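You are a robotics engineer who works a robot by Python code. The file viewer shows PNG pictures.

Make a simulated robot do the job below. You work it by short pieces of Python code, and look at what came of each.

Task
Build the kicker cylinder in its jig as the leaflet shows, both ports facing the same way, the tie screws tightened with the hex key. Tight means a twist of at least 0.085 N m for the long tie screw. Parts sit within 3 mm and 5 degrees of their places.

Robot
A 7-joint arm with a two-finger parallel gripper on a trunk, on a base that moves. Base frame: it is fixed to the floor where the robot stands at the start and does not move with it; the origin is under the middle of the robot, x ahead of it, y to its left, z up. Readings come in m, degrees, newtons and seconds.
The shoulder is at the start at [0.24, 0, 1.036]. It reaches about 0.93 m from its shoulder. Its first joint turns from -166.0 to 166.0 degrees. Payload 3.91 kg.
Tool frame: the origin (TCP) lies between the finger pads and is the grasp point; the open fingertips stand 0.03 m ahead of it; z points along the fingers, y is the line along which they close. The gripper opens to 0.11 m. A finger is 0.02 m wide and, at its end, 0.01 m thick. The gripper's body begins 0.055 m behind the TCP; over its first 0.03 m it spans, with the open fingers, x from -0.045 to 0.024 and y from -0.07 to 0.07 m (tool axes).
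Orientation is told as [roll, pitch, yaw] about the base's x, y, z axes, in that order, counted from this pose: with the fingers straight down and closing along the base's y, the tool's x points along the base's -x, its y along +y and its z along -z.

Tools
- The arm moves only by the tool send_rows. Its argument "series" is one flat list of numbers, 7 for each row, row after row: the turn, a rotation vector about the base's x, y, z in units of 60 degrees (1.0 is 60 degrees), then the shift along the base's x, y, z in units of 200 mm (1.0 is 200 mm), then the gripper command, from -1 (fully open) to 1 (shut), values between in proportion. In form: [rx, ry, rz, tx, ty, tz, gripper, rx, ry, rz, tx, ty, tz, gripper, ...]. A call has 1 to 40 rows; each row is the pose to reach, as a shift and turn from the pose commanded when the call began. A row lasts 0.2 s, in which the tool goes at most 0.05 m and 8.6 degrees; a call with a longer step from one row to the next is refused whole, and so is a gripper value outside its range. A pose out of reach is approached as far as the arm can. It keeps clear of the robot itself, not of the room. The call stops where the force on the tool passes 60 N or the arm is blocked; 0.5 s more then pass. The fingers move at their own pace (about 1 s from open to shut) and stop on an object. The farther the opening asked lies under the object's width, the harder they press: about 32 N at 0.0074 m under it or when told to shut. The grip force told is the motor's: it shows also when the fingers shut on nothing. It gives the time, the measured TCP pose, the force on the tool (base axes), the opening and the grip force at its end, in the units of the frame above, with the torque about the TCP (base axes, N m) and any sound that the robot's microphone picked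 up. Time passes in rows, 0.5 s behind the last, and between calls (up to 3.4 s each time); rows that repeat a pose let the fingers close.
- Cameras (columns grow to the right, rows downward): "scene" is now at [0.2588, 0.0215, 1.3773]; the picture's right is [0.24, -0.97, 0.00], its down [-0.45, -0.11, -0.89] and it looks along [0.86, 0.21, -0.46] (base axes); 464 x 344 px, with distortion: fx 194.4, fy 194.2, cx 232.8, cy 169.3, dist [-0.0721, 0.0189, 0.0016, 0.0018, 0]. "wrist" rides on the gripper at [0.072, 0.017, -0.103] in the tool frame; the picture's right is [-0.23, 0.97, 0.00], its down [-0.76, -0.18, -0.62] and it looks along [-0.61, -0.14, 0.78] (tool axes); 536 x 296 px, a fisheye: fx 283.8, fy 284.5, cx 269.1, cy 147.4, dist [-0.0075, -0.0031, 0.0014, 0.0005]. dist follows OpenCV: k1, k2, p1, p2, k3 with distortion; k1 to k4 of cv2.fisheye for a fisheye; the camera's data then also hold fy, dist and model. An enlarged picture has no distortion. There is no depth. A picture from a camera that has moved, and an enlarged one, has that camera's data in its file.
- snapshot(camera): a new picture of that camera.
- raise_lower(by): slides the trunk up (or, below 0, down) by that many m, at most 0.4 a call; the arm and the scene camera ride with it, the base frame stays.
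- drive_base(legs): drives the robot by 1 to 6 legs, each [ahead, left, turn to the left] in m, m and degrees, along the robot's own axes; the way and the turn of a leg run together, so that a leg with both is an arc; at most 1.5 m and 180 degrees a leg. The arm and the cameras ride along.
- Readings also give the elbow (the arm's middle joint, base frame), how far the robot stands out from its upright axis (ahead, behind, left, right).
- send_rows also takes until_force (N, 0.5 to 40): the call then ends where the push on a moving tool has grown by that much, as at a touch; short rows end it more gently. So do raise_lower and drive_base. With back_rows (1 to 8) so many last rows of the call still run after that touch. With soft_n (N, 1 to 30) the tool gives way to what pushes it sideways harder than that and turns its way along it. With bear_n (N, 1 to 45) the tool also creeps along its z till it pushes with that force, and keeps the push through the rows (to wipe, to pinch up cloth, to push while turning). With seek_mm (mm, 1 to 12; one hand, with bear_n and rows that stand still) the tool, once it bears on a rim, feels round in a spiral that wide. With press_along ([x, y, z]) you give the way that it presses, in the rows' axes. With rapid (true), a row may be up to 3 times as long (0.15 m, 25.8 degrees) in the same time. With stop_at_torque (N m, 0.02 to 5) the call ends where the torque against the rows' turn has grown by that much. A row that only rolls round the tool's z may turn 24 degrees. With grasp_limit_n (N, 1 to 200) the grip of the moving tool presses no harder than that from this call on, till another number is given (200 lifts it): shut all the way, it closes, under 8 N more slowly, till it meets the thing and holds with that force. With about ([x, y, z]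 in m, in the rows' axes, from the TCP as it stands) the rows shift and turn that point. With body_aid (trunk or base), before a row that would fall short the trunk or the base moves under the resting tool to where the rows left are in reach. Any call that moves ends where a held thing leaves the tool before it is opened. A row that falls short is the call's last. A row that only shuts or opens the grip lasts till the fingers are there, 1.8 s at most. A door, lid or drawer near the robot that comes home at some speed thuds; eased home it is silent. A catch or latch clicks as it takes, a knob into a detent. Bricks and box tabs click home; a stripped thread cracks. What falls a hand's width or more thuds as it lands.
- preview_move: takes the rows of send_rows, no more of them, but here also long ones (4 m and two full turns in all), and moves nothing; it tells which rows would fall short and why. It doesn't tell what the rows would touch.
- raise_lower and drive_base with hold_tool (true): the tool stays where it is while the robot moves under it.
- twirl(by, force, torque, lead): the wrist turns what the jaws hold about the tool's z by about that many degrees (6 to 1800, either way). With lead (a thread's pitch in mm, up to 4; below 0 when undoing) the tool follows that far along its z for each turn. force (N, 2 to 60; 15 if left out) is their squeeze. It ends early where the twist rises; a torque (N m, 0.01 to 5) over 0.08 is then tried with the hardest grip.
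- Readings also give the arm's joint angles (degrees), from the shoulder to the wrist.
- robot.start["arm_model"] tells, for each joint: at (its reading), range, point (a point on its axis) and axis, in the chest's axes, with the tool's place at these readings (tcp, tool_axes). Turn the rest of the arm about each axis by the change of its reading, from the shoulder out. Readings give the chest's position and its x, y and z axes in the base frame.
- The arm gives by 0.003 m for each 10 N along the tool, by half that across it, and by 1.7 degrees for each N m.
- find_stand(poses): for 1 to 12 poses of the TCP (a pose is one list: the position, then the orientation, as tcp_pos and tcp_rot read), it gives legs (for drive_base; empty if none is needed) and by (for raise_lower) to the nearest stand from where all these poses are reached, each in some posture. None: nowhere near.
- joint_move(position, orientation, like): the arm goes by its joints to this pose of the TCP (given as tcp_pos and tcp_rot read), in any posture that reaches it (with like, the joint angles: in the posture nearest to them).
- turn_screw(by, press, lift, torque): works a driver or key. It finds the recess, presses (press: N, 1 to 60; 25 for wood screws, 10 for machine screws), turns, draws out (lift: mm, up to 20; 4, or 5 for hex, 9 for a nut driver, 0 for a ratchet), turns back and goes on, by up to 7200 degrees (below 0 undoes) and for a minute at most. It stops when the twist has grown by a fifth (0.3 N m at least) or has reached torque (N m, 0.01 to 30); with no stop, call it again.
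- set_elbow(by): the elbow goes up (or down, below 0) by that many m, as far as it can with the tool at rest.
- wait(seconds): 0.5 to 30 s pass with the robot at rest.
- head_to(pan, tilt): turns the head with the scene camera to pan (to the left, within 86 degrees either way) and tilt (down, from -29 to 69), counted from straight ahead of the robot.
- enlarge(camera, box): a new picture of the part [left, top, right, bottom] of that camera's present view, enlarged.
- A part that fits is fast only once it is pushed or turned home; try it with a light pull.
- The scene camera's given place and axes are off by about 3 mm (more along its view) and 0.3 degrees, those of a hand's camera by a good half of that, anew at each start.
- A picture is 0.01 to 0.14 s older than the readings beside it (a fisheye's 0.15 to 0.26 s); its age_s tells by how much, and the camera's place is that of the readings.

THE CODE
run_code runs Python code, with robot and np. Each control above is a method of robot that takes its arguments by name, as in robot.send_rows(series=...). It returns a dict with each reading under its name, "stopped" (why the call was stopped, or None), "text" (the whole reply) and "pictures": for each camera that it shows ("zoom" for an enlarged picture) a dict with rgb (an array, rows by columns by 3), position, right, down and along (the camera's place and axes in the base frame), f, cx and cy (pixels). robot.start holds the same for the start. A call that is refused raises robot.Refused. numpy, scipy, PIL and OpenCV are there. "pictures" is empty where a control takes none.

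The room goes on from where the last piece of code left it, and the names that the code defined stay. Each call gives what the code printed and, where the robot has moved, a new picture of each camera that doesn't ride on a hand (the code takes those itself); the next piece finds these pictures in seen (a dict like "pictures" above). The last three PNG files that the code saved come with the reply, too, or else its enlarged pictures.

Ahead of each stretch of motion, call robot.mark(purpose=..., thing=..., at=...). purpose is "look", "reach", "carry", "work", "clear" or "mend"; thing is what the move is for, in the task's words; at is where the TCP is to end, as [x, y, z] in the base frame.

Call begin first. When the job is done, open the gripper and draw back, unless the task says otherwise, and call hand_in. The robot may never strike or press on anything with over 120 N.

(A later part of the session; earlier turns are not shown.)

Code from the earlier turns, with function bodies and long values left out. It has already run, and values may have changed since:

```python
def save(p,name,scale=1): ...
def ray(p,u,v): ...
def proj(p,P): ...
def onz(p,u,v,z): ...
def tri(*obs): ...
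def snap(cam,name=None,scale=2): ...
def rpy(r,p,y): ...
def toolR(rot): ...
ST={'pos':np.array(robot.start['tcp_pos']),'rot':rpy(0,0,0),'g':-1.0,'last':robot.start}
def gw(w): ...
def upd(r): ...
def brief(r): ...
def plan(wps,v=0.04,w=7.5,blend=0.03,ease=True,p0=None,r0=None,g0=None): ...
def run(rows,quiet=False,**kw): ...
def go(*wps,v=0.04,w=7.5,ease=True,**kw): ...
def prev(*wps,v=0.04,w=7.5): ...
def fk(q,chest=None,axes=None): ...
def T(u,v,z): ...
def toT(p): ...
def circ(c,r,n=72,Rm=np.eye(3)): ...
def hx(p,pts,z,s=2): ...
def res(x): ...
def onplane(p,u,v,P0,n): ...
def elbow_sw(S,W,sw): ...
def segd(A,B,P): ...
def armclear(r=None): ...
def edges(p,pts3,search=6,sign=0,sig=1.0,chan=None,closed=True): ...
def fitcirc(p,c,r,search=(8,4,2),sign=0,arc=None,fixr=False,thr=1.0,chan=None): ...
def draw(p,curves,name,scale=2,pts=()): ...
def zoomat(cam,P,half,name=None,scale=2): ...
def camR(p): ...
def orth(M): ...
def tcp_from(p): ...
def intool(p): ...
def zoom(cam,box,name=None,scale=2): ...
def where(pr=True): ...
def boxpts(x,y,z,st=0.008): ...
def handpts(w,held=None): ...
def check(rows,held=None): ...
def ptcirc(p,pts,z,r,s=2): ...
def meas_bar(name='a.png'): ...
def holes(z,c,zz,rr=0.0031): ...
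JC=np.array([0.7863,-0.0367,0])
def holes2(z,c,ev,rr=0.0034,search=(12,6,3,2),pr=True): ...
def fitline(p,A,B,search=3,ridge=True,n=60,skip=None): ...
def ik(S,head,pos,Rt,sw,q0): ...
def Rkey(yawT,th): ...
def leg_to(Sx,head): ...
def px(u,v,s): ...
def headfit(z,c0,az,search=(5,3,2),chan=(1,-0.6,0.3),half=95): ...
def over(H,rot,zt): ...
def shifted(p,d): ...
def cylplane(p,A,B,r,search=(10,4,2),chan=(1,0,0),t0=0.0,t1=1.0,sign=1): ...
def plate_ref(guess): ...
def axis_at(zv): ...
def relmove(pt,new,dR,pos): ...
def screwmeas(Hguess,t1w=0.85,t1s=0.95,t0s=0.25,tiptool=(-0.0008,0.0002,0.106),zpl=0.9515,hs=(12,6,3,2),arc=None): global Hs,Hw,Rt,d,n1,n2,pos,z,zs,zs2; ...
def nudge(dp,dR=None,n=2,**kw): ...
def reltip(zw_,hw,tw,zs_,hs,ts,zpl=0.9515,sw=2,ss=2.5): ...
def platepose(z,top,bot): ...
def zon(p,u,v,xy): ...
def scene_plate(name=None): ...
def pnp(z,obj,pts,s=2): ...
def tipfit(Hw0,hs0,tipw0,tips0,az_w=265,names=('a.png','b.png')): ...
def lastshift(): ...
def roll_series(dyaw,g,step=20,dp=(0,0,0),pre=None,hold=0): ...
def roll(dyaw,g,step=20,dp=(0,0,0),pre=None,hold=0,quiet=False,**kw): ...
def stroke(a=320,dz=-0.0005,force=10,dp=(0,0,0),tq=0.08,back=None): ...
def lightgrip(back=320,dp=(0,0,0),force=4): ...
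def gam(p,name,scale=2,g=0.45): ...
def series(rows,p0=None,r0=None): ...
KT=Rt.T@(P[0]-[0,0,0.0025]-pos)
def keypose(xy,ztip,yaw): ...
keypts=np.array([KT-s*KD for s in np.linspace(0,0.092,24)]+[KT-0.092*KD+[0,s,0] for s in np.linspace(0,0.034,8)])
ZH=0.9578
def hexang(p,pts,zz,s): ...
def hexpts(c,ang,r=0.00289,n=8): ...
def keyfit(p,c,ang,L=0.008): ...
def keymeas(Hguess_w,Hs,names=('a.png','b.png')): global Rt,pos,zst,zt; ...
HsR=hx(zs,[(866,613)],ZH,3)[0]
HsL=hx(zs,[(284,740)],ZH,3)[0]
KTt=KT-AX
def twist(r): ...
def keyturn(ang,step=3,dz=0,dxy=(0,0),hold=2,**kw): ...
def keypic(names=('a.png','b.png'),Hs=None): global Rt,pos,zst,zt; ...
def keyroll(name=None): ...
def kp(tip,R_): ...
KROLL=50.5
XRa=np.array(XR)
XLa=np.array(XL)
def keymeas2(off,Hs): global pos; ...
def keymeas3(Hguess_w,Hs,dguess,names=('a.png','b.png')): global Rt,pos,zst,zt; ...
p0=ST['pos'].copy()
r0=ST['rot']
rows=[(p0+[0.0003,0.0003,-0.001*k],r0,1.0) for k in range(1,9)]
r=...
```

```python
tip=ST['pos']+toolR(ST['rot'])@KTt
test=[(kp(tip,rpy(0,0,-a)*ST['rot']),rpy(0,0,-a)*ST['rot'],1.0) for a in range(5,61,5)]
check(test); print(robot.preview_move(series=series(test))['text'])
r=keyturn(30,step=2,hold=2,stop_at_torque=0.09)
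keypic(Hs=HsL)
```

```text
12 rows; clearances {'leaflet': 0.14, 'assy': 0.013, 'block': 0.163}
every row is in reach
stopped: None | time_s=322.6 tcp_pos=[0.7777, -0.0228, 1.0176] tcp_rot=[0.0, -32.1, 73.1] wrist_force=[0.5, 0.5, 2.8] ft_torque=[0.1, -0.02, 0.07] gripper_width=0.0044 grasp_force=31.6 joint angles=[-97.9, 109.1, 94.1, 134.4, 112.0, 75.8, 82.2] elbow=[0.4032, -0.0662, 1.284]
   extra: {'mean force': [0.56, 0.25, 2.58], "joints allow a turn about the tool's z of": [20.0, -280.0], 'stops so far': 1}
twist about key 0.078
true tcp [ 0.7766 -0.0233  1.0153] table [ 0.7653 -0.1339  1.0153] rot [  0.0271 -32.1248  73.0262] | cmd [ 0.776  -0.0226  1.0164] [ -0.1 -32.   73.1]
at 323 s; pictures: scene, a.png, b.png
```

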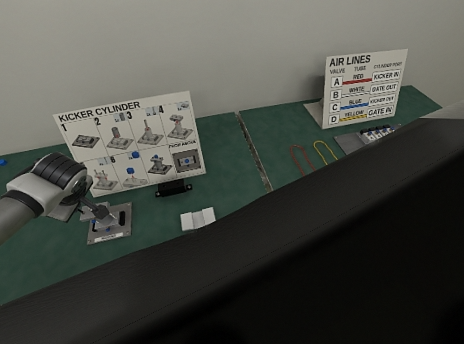

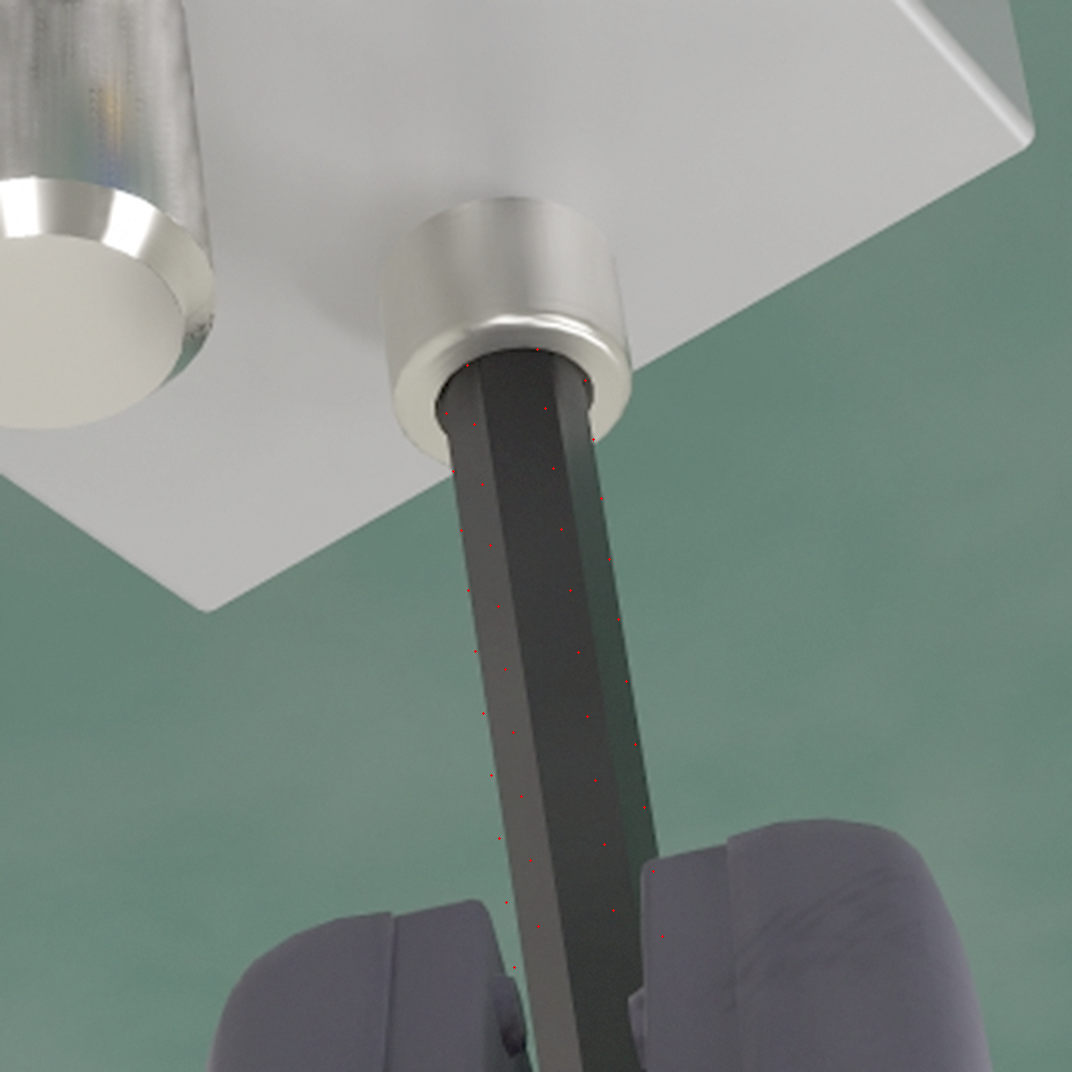

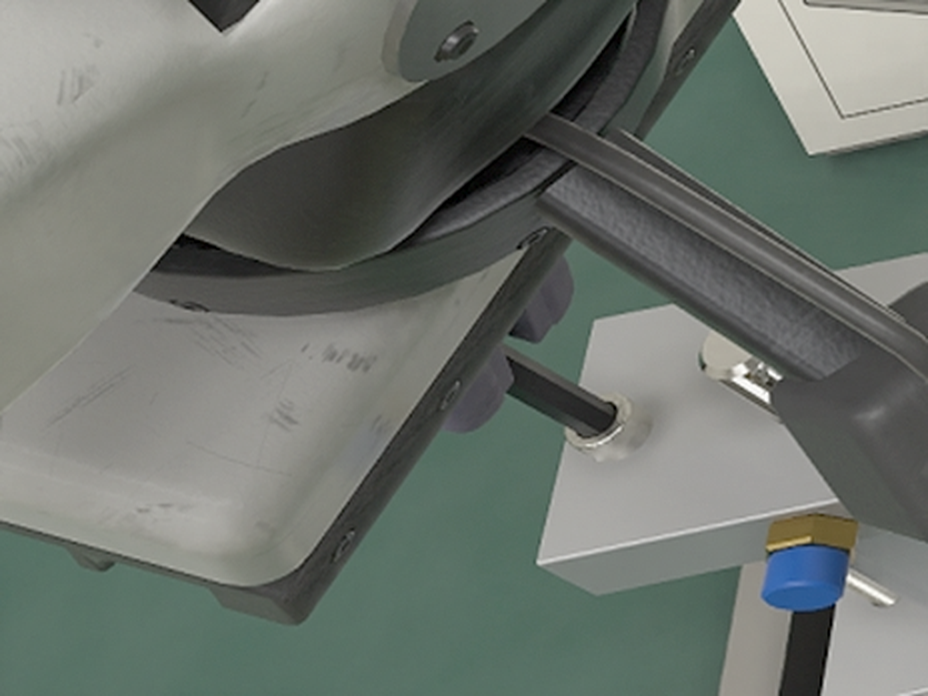

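```python
r=keyturn(7,step=1.7,hold=2,stop_at_torque=0.10)
keypic(Hs=HsL)
```

```text
stopped: None | time_s=324.1 tcp_pos=[0.7752, -0.0225, 1.0174] tcp_rot=[-0.1, -32.2, 66.3] wrist_force=[0.8, 1.0, 2.2] ft_torque=[0.09, 0.0, 0.06] gripper_width=0.0044 grasp_force=32.3 joint angles=[-100.8, 108.8, 93.8, 135.4, 112.8, 71.5, 89.4] elbow=[0.3855, -0.069, 1.2818]
   extra: {'mean force': [0.6, 0.12, 3.61], "joints allow a turn about the tool's z of": [20.0, -290.0], 'stops so far': 1}
twist about key 0.068
true tcp [ 0.7743 -0.0221  1.0163] table [ 0.7632 -0.1323  1.0163] rot [ -0.0181 -32.2628  66.3371] | cmd [ 0.7742 -0.0219  1.0164] [ -0.1 -32.   66.1]
at 324 s; pictures: scene, a.png, b.png
```

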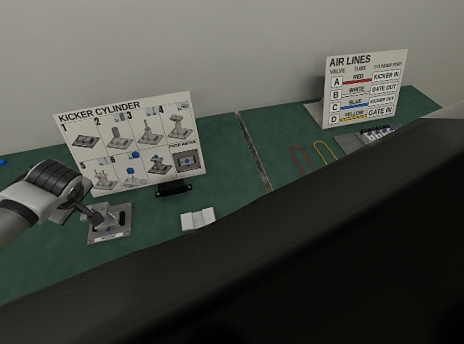

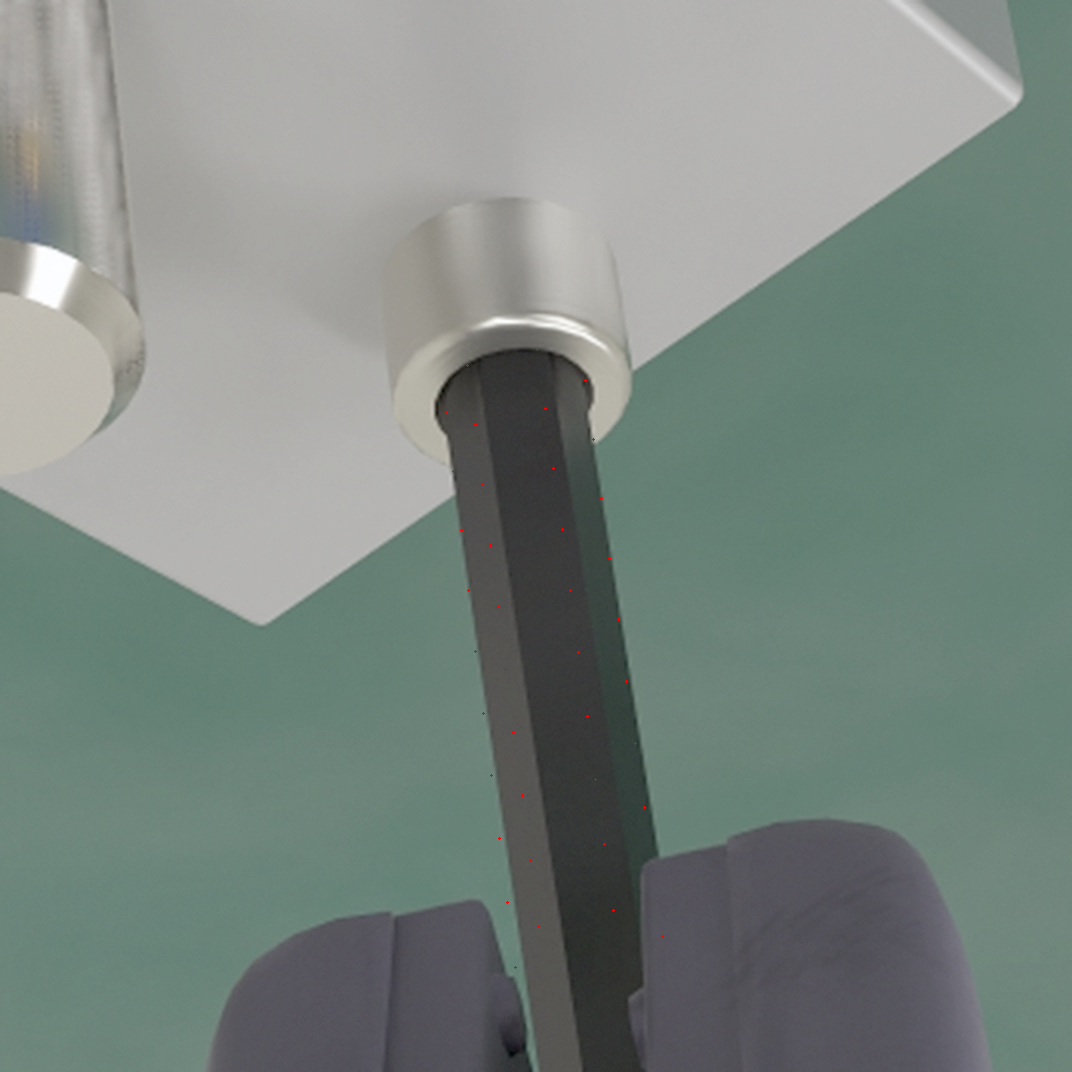

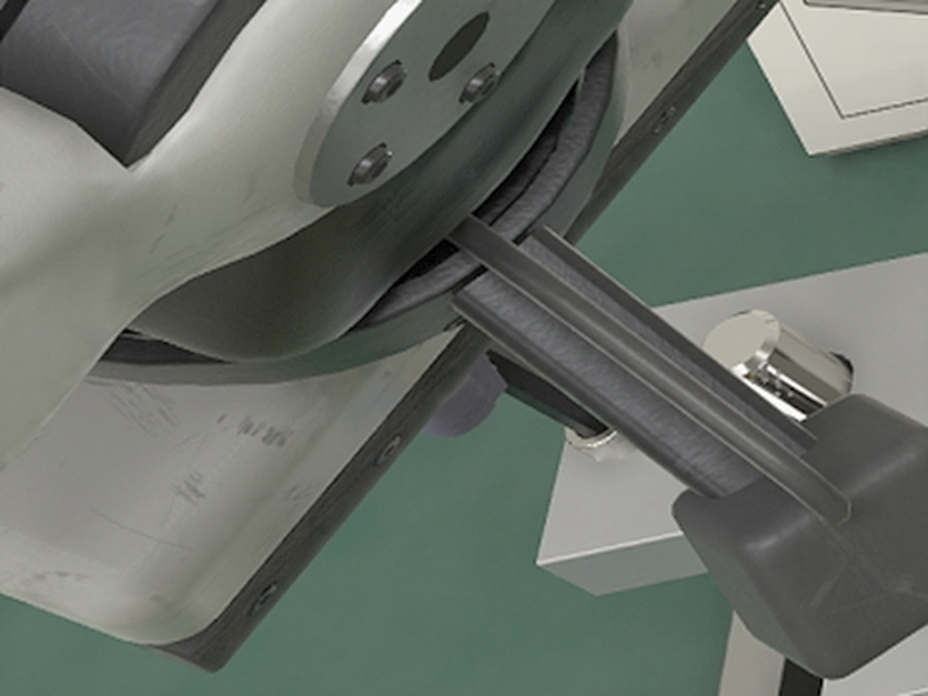

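```python
tip=ST['pos']+toolR(ST['rot'])@KTt
test=[(kp(tip,rpy(0,0,-a)*ST['rot']),rpy(0,0,-a)*ST['rot'],1.0) for a in range(5,61,5)]
check(test); print(robot.preview_move(series=series(test))['text'])
r=keyturn(20,step=1.7,hold=2,stop_at_torque=0.08)
keypic(Hs=HsL); keyroll()
```

```text
12 rows; clearances {'leaflet': 0.147, 'assy': 0.013, 'block': 0.192}
would fall short: row 12 (row 12: joint 7 at its end (1 is at the shoulder); short by 0.001 m and 5.0 degrees; another posture of the arm reaches the last pose; with body_aid the robot looks for a place from which the rows are in reach)
stopped: None | time_s=327.4 tcp_pos=[0.7686, -0.0196, 1.0158] tcp_rot=[-0.2, -32.4, 46.1] wrist_force=[3.0, -0.8, 2.3] ft_torque=[0.07, -0.18, 0.08] gripper_width=0.0044 grasp_force=31.9 joint angles=[-108.7, 107.3, 93.2, 135.5, 109.7, 58.1, 115.2] elbow=[0.3403, -0.0931, 1.2767]
   extra: {'mean force': [2.88, -0.37, 2.48], "joints allow a turn about the tool's z of": [30.0, -320.0], 'stops so far': 1}
twist about key 0.118
true tcp [ 0.7702 -0.0194  1.0156] table [ 0.7595 -0.129   1.0156] rot [ -0.2606 -32.4214  46.1148] | cmd [ 0.7695 -0.0187  1.0163] [ -0.1 -32.   46.1]
edges mm [(-2.95, 0.21), (-1.35, 0.08), (1.6, 0.01), (2.8, 0.19)]
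at 327 s; pictures: scene, a.png, b.png
```

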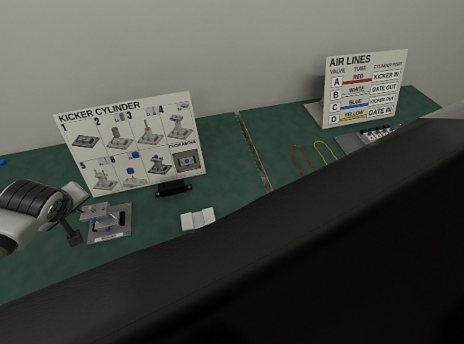

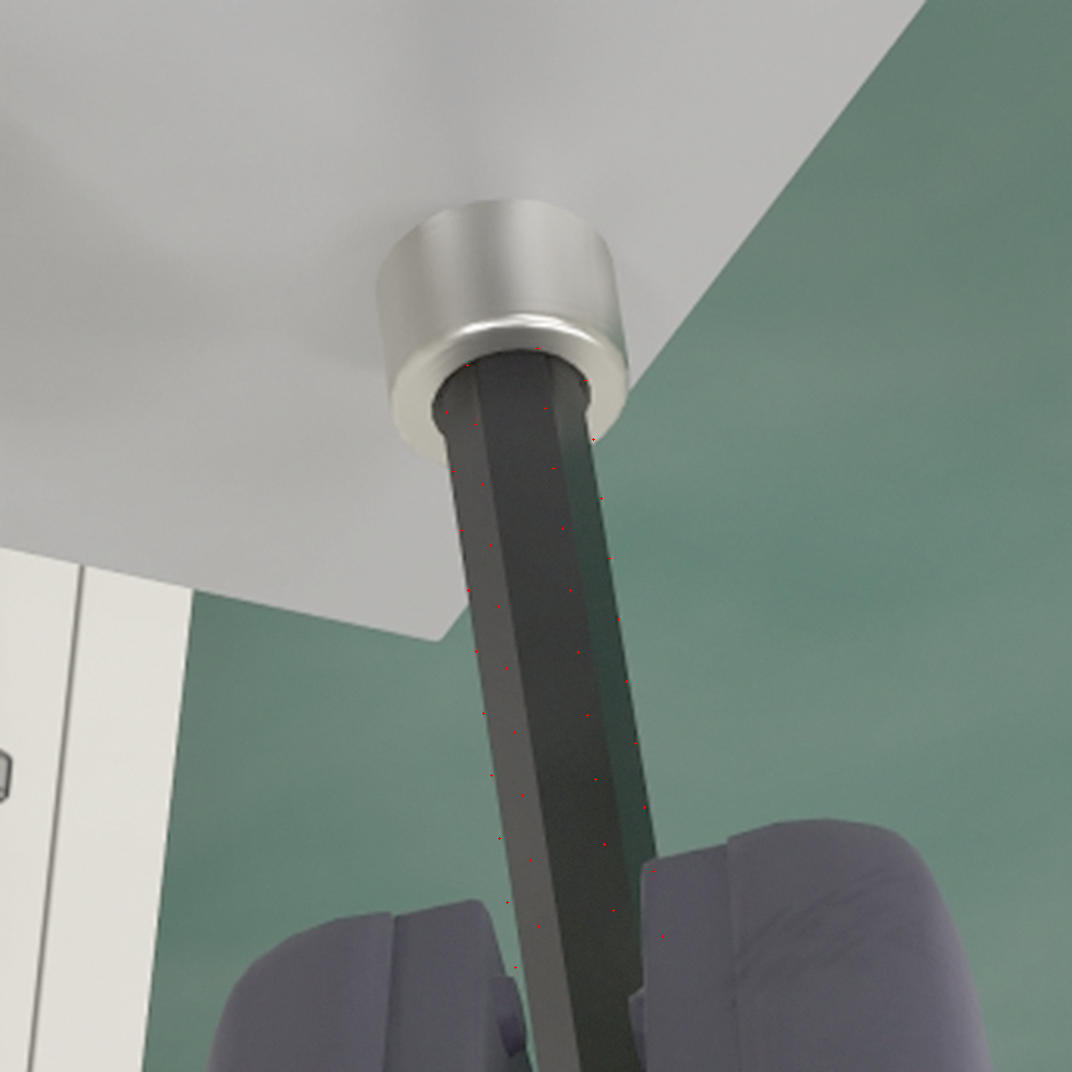

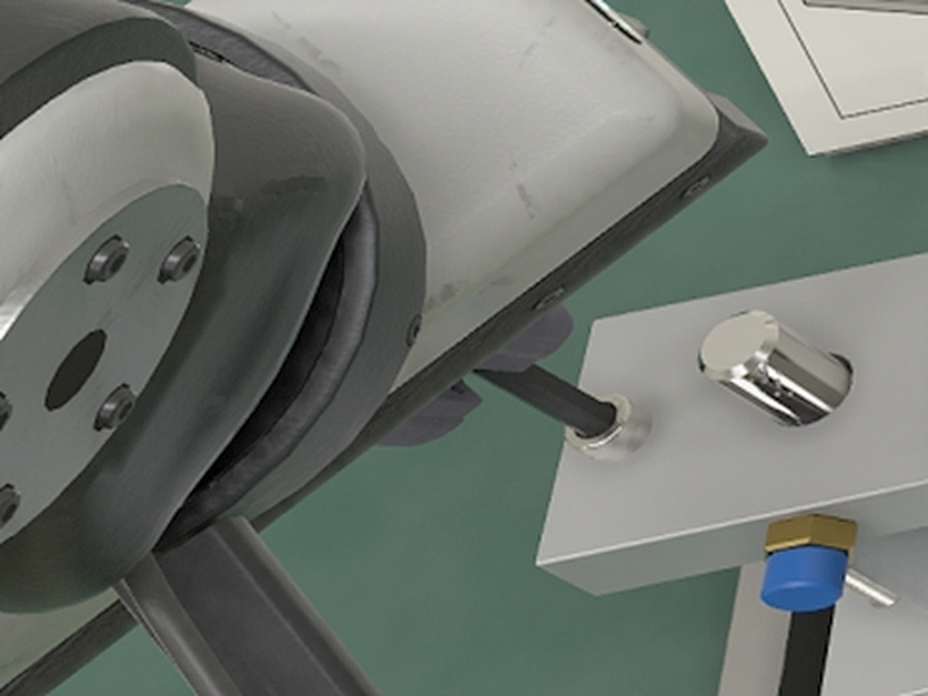

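```python
r=keyturn(12,step=1.7,dxy=(0.0006,-0.0001),hold=2,stop_at_torque=0.09)
print(r['text'])
keypic(Hs=HsL); keyroll()
```

```text
stopped: stopped in row 4: the torque grew by the amount asked; the commanded pose is now the measured one | time_s=329.2 tcp_pos=[0.7689, -0.0184, 1.0164] tcp_rot=[0.0, -32.1, 42.0] wrist_force=[-0.3, 0.7, 0.0] ft_torque=[0.07, 0.01, 0.04] gripper_width=0.0044 grasp_force=32.4 joint angles=[-109.6, 107.2, 93.2, 134.9, 107.7, 56.0, 121.0] elbow=[0.3358, -0.0947, 1.2709]
   extra: {"joints allow a turn about the tool's z of": [30.0, -320.0], 'stops so far': 1, 'stopped in row 4': 'the torque grew by the amount asked; the commanded pose is now the measured one'}
twist about key 0.028
time_s: 329.2
tcp_pos: [0.7689, -0.0184, 1.0164]
tcp_rot: [0.0, -32.1, 42.0]
wrist_force: [-0.3, 0.7, 0.0]
ft_torque: [0.07, 0.01, 0.04]
gripper_width: 0.0044
grasp_force: 32.4
joint angles: [-109.6, 107.2, 93.2, 134.9, 107.7, 56.0, 121.0]
elbow: [0.3358, -0.0947, 1.2709]
joints allow a turn about the tool's z of: [30.0, -320.0]
trunk travel left (down, up): [-0.684, -0.001]
robot x, y, heading: [0.2885, -0.4613, 18.3]
stands out: [0.619, 0.34, 0.408, 0.34]
chest position: [0.4253, -0.4176, 1.1683]
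chest axes: [[0.9495, 0.3138, 0.0], [-0.3138, 0.9495, 0.0], [0.0, 0.0, 1.0]]
head pan, tilt: [-25.0, 55.0]
stops so far: 1
stopped in row 4: the torque grew by the amount asked; the commanded pose is now the measured one
true tcp [ 0.7686 -0.0174  1.0158] table [ 0.7582 -0.1269  1.0158] rot [  0.0573 -32.0877  42.0296] | cmd [ 0.7689 -0.0184  1.0164] [ -0.  -32.1  42. ]
edges mm [(-3.0, 0.23), (-1.4, 0.07), (1.45, 0.01), (2.75, 0.18)]
at 329 s; pictures: scene, a.png, b.png
```

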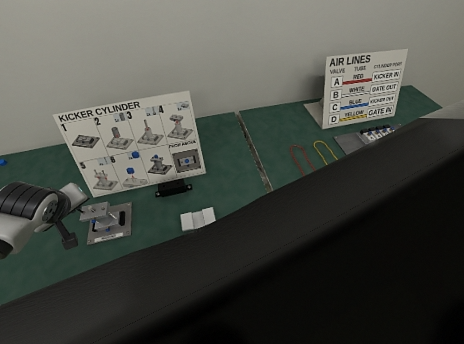

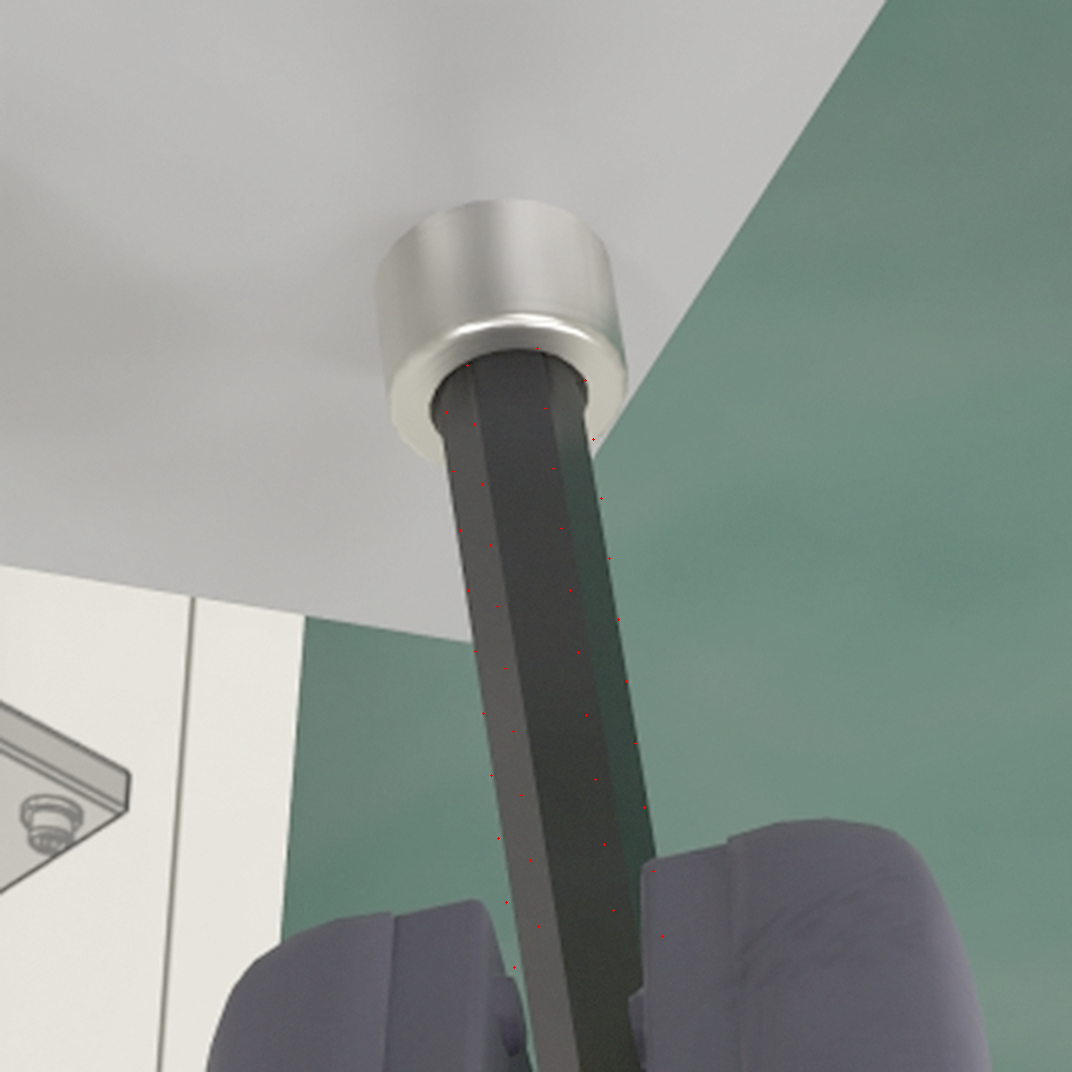

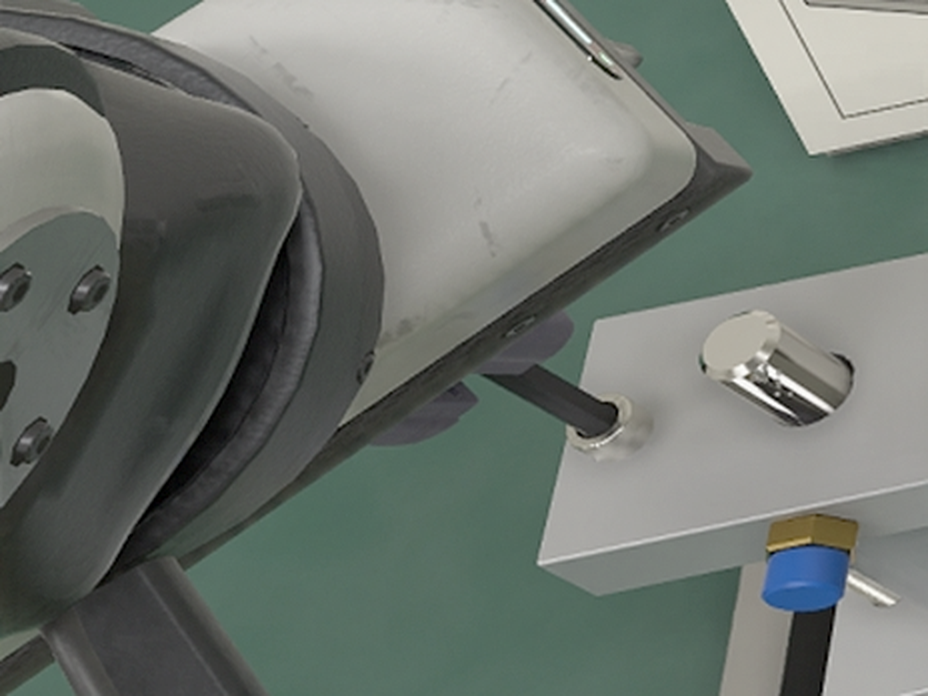

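```python
r=keyturn(4,step=1.4,dz=-0.0002,hold=3,stop_at_torque=0.2)
keypic(Hs=HsL); keyroll()
```

```text
stopped: None | time_s=331.2 tcp_pos=[0.7675, -0.0167, 1.017] tcp_rot=[0.0, -32.2, 38.4] wrist_force=[-1.7, -1.7, -4.7] ft_torque=[-0.04, 0.0, 0.21] gripper_width=0.0044 grasp_force=32.6 joint angles=[-110.6, 107.0, 93.1, 134.4, 105.9, 54.0, 126.4] elbow=[0.3304, -0.0963, 1.2722]
   extra: {'mean force': [-0.86, -1.34, -4.44], "joints allow a turn about the tool's z of": [30.0, -330.0], 'stops so far': 1}
twist about key 0.219
true tcp [ 0.7686 -0.0175  1.0179] table [ 0.7582 -0.1269  1.0179] rot [ -0.0687 -32.0129  38.5923] | cmd [ 0.7682 -0.0175  1.0162] [  0.  -32.1  38. ]
edges mm [(-3.2, 0.2), (-1.7, 0.07), (2.55, 0.17)]
at 331 s; pictures: scene, a.png, b.png
```

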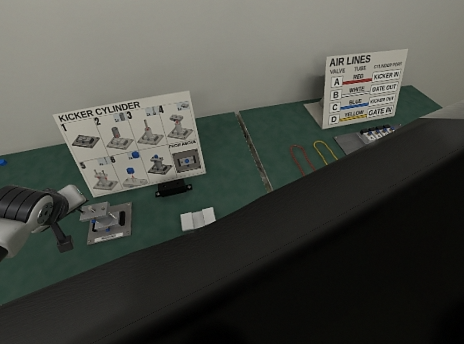

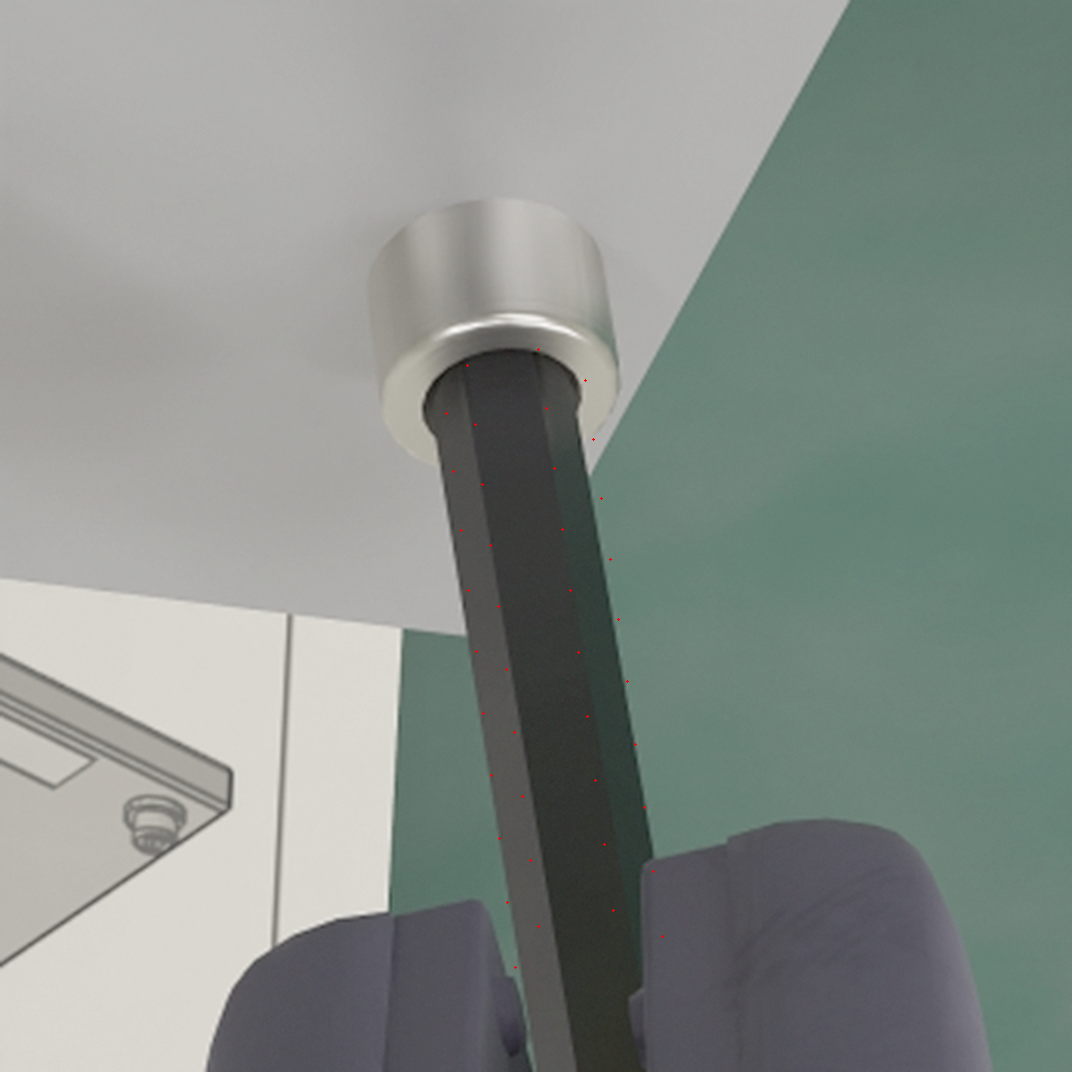

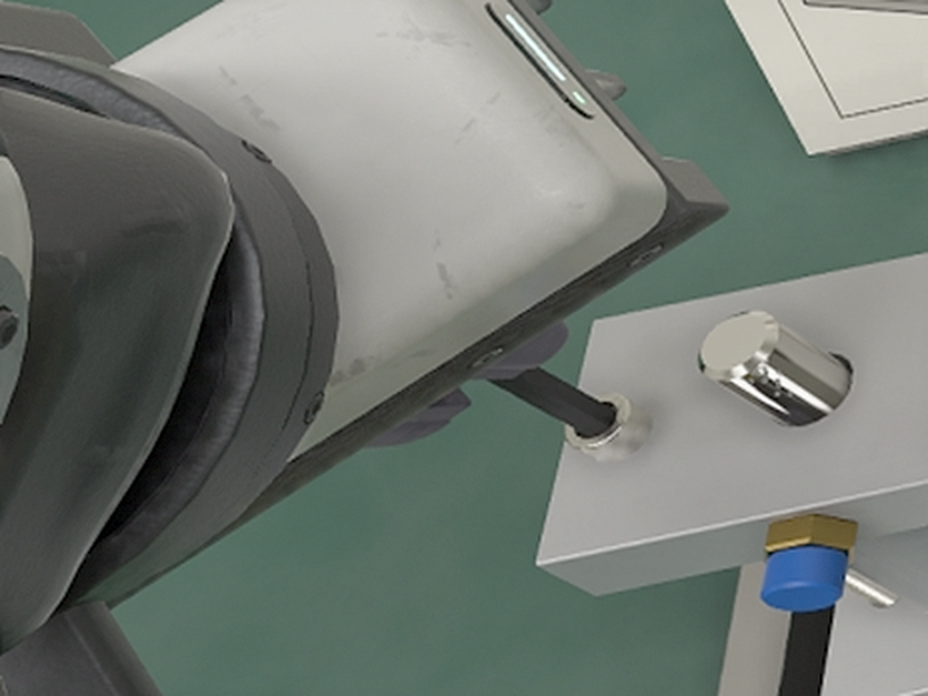

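```python
tip=ST['pos']+toolR(ST['rot'])@KTt; r0=ST['rot']
robot.mark(purpose='clear',thing='hex key out of the left tie screw',at=[float(x) for x in ST['pos']+[0,0,0.01]])
rows=[]
for a,dz in [(3,0),(6,0),(6,0.001),(6,0.003),(6,0.006),(6,0.010)]:
    R_=rpy(0,0,a)*r0; rows.append((kp(tip+[0,0,dz],R_),R_,1.0))
r=run(rows)
pos,Rt=where()
zL3=zoomat('wrist',pos+Rt@KT,22); gam(zL3,'a.png',2,0.7); keyroll()
zs3=zoomat('scene',HsR,10); gam(zs3,'b.png',2,0.7)
```

```text
stopped: None | time_s=332.8 tcp_pos=[0.7691, -0.0184, 1.0285] tcp_rot=[-0.2, -31.9, 43.8] wrist_force=[-0.1, 0.2, -0.1] ft_torque=[-0.02, 0.02, 0.01] gripper_width=0.0044 grasp_force=32.1 joint angles=[-109.7, 108.3, 91.5, 134.8, 106.0, 57.0, 119.6] elbow=[0.3361, -0.0958, 1.2814]
   extra: {"joints allow a turn about the tool's z of": [20.0, -320.0], 'stops so far': 1}
true tcp [ 0.7694 -0.0172  1.0283] table [ 0.7591 -0.1268  1.0283] rot [ -0.2621 -32.0586  43.8698] | cmd [ 0.7693 -0.0188  1.0262] [ -0.  -32.1  44. ]
edges mm [(-3.0, 0.1), (-1.4, 0.09), (1.55, 0.01), (2.75, 0.19)]
at 333 s; pictures: scene, a.png, b.png
```

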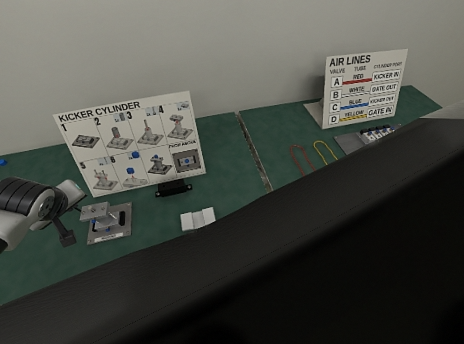

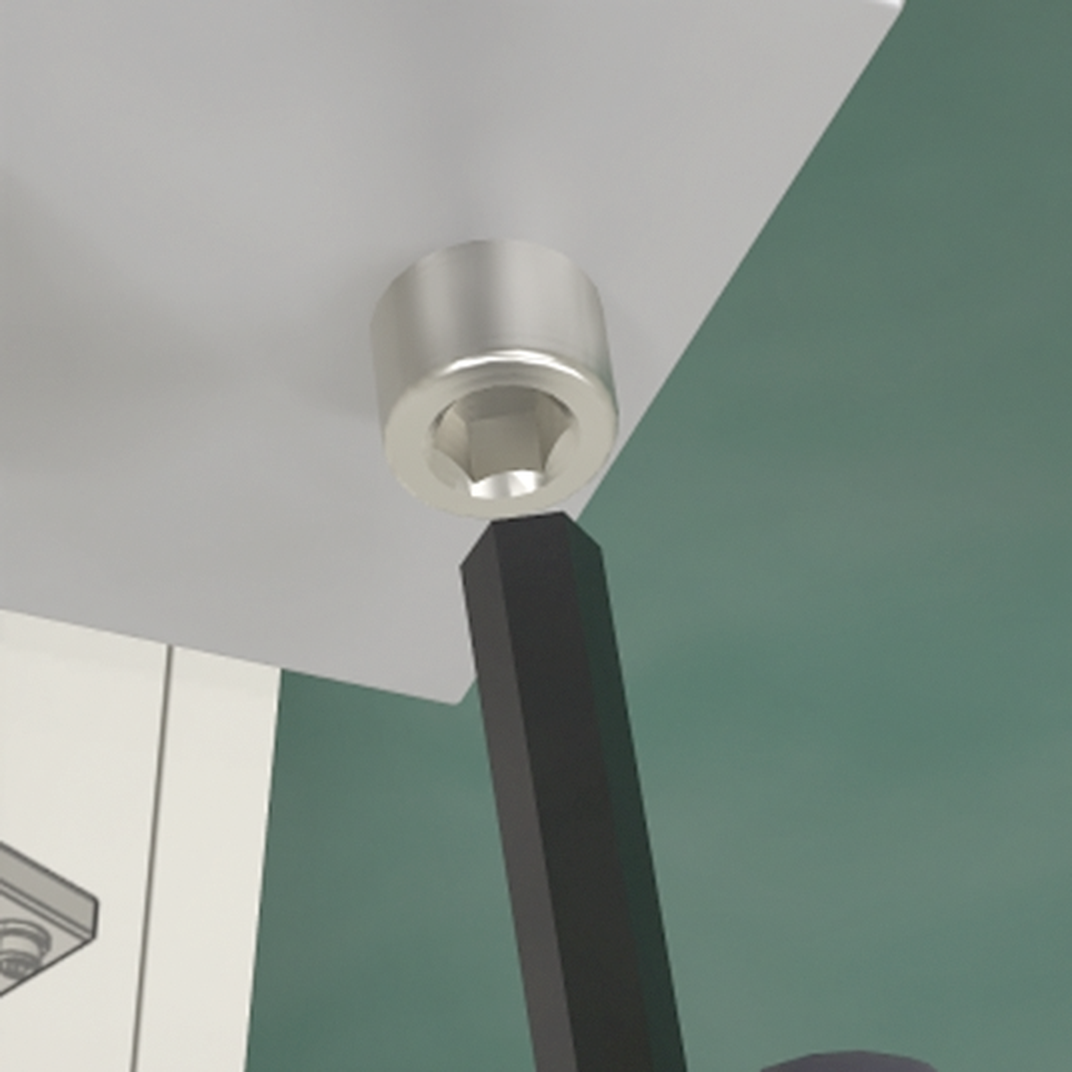

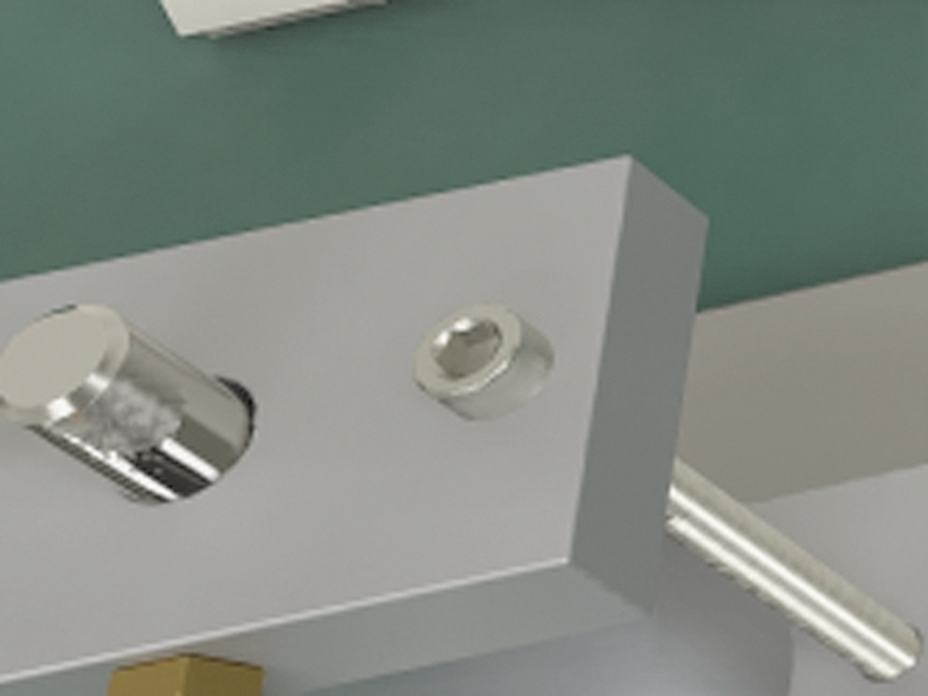

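```python
print('left socket',hexang(zL3,[(430,447),(472,485),(545,475),(574,425)],ZH,2))
HsR=hx(zs3,[(467,349)],ZH,2)[0]; print(HsR)
w1=keypose(XLa+0.12*(XRa-XLa),0.986,51); w2=keypose(XLa+0.82*(XRa-XLa),0.986,75); w3=keypose(XRa+[-0.0002,-0.0004],0.9625,82)
rows=plan([(w1[0],w1[1],1.0),(w2[0],w2[1],1.0),(w3[0],w3[1],1.0,0.009)],v=0.016,w=7)
check(rows,keypts)
for p,r_,g in rows: 
    t=p+toolR(r_)@KTt; dd=1000*np.linalg.norm(t[:2]-JC[:2]); assert dd>18 or t[2]>0.982,(t,dd)
robot.mark(purpose='carry',thing='hex key',at=[float(x) for x in w3[0]])
r=run(rows)
pos,Rt=where(); zt=zoomat('wrist',pos+Rt@KT,20); zst=zoomat('scene',HsR,10); gam(zt,'a.png',2,0.8); gam(zst,'b.png',3,0.8)
```

```text
left socket (np.float64(6.9), array([3.08, 3.18, 3.15]))
[ 0.7906 -0.0654  0.9578]
10 rows; clearances {'leaflet': 0.147, 'assy': 0.012, 'block': 0.161}
stopped: None | time_s=335.0 tcp_pos=[0.7881, -0.0802, 1.0273] tcp_rot=[-0.2, -31.6, 81.8] wrist_force=[0.0, -0.2, -0.5] ft_torque=[0.0, -0.02, -0.03] gripper_width=0.0044 grasp_force=31.5 joint angles=[-90.0, 107.4, 90.3, 138.1, 107.9, 89.0, 66.0] elbow=[0.4459, -0.0518, 1.2753]
   extra: {"joints allow a turn about the tool's z of": [40.0, -250.0], 'stops so far': 1}
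true tcp [ 0.7886 -0.0806  1.026 ] table [ 0.7691 -0.1922  1.026 ] rot [ -0.0298 -31.5876  81.8541] | cmd [ 0.787  -0.0814  1.0253] [  0.     -31.8952  82.    ]
at 335 s; pictures: scene, a.png, b.png
```

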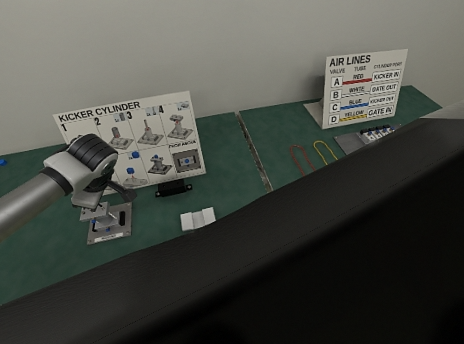

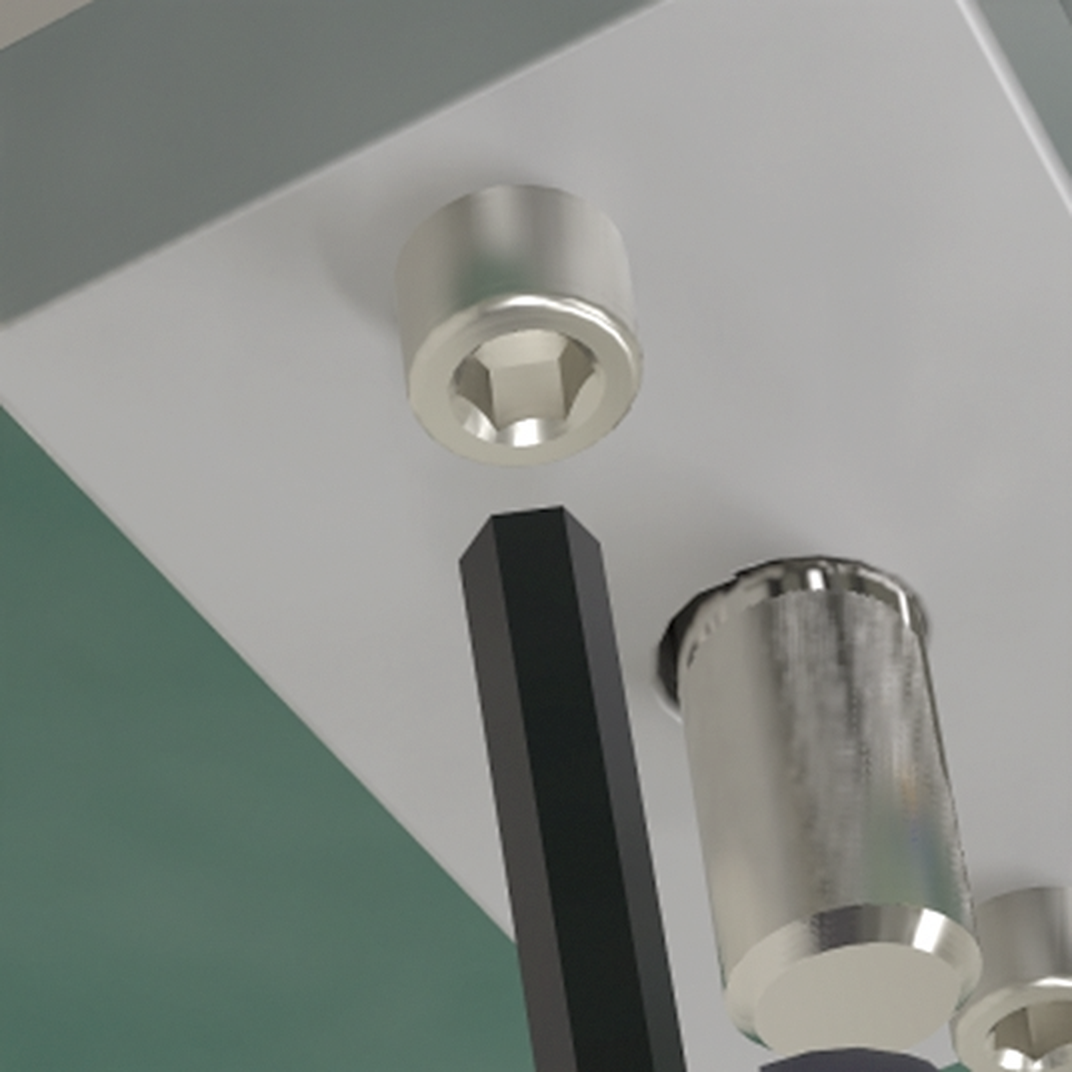

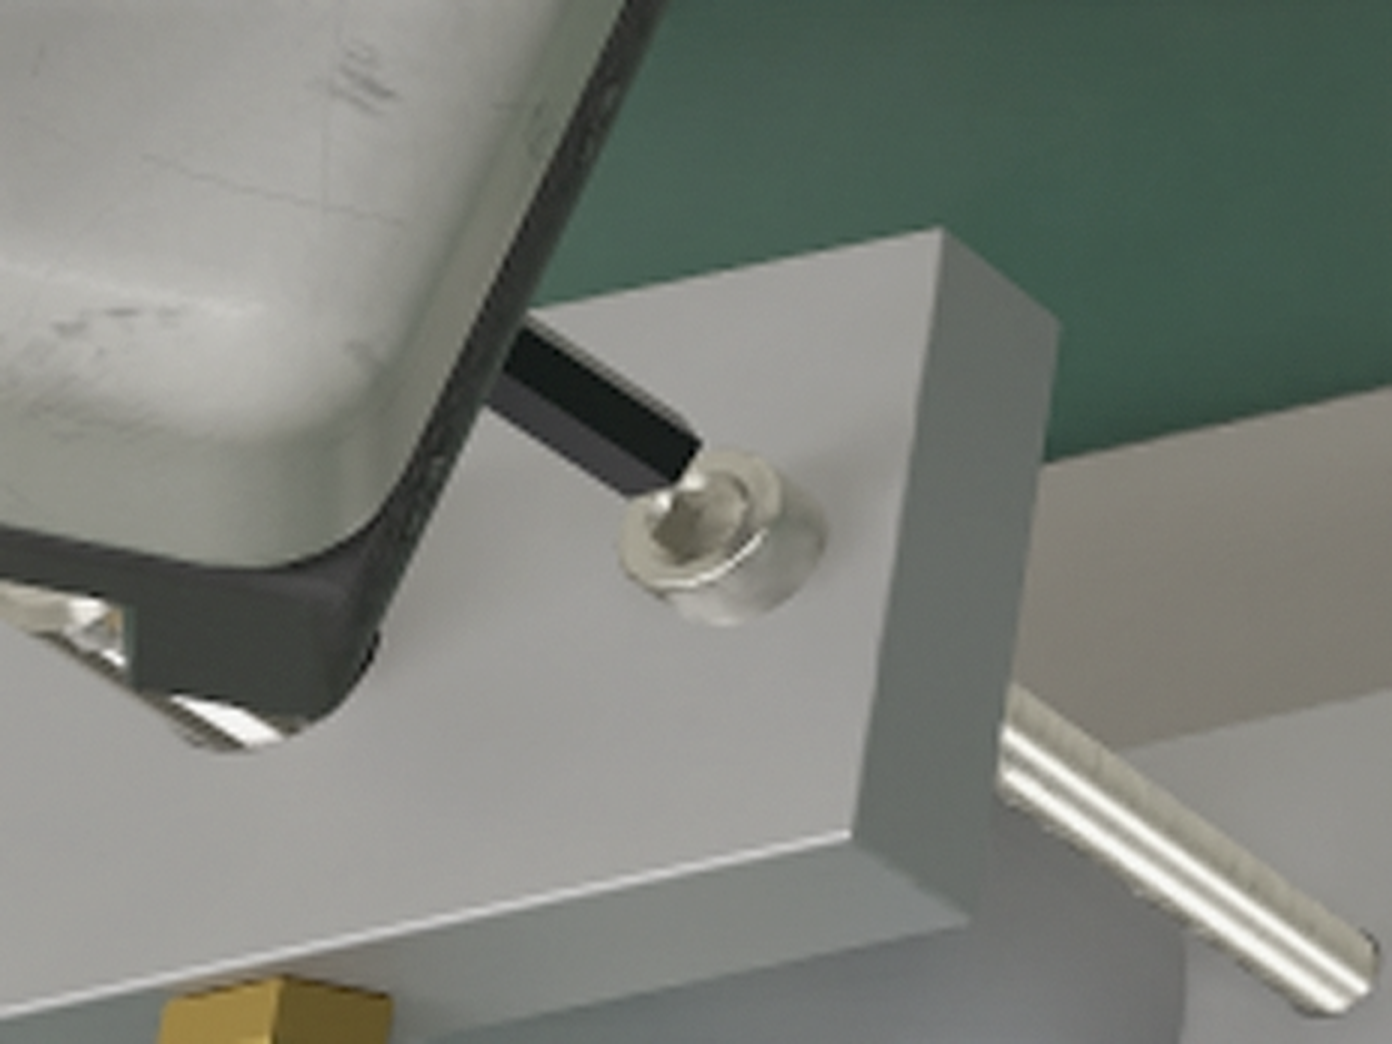

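```python
def keyman(sw,ss,tw_px,ts_px):
    Hw=hx(zt,[sw],ZH,2)[0]; Hs=hx(zst,[ss],ZH,3)[0]
    ang=np.degrees(np.arctan2(Rt[1,1],Rt[0,1]))+KROLL; zk=(pos+Rt@KT)[2]
    tw=keyfit(zt,hx(zt,[tw_px],zk,2)[0],ang); ts=keyfit(zst,hx(zst,[ts_px],zk,3)[0],ang)
    X,e=tri((zt,*proj(zt,tw)[0]),(shifted(zst,Hw-Hs),*proj(zst,ts)[0]))
    print('stereo tip-socket mm',(X-Hw)*1000,'res %.2f'%(e[0]*1000),'| wrist only',(tw-Hw)*1000,'| scene only',(ts-Hs)*1000,'tip in tool',Rt.T@(X-pos))
    draw(zt,[circ(Hw,0.0033,30),hexpts(tw,ang,n=5),circ(Hw-[0,0,.006],0.005,40)],'a.png'); draw(zst,[circ(Hs,0.0033,24),hexpts(ts,ang,n=4),circ(Hs-[0,0,.006],0.005,30)],'b.png',3)
    return X-Hw,Hw
print('right socket',hexang(zt,[(452,391),(495,432),(566,419),(598,366)],ZH,2))
d,Hw=keyman((528,386),(699,520),(530,552),(652,457))
```

```text
right socket (np.float64(45.6), array([3.1 , 3.  , 3.15]))
stereo tip-socket mm [-0.0502 -2.3852  9.796 ] res 0.44 | wrist only [1.2377 1.3394 6.9421] | scene only [ 1.0724 -0.6953  6.9421] tip in tool [0.0197 0.0019 0.0565]
at 335 s; pictures: a.png, b.png
```

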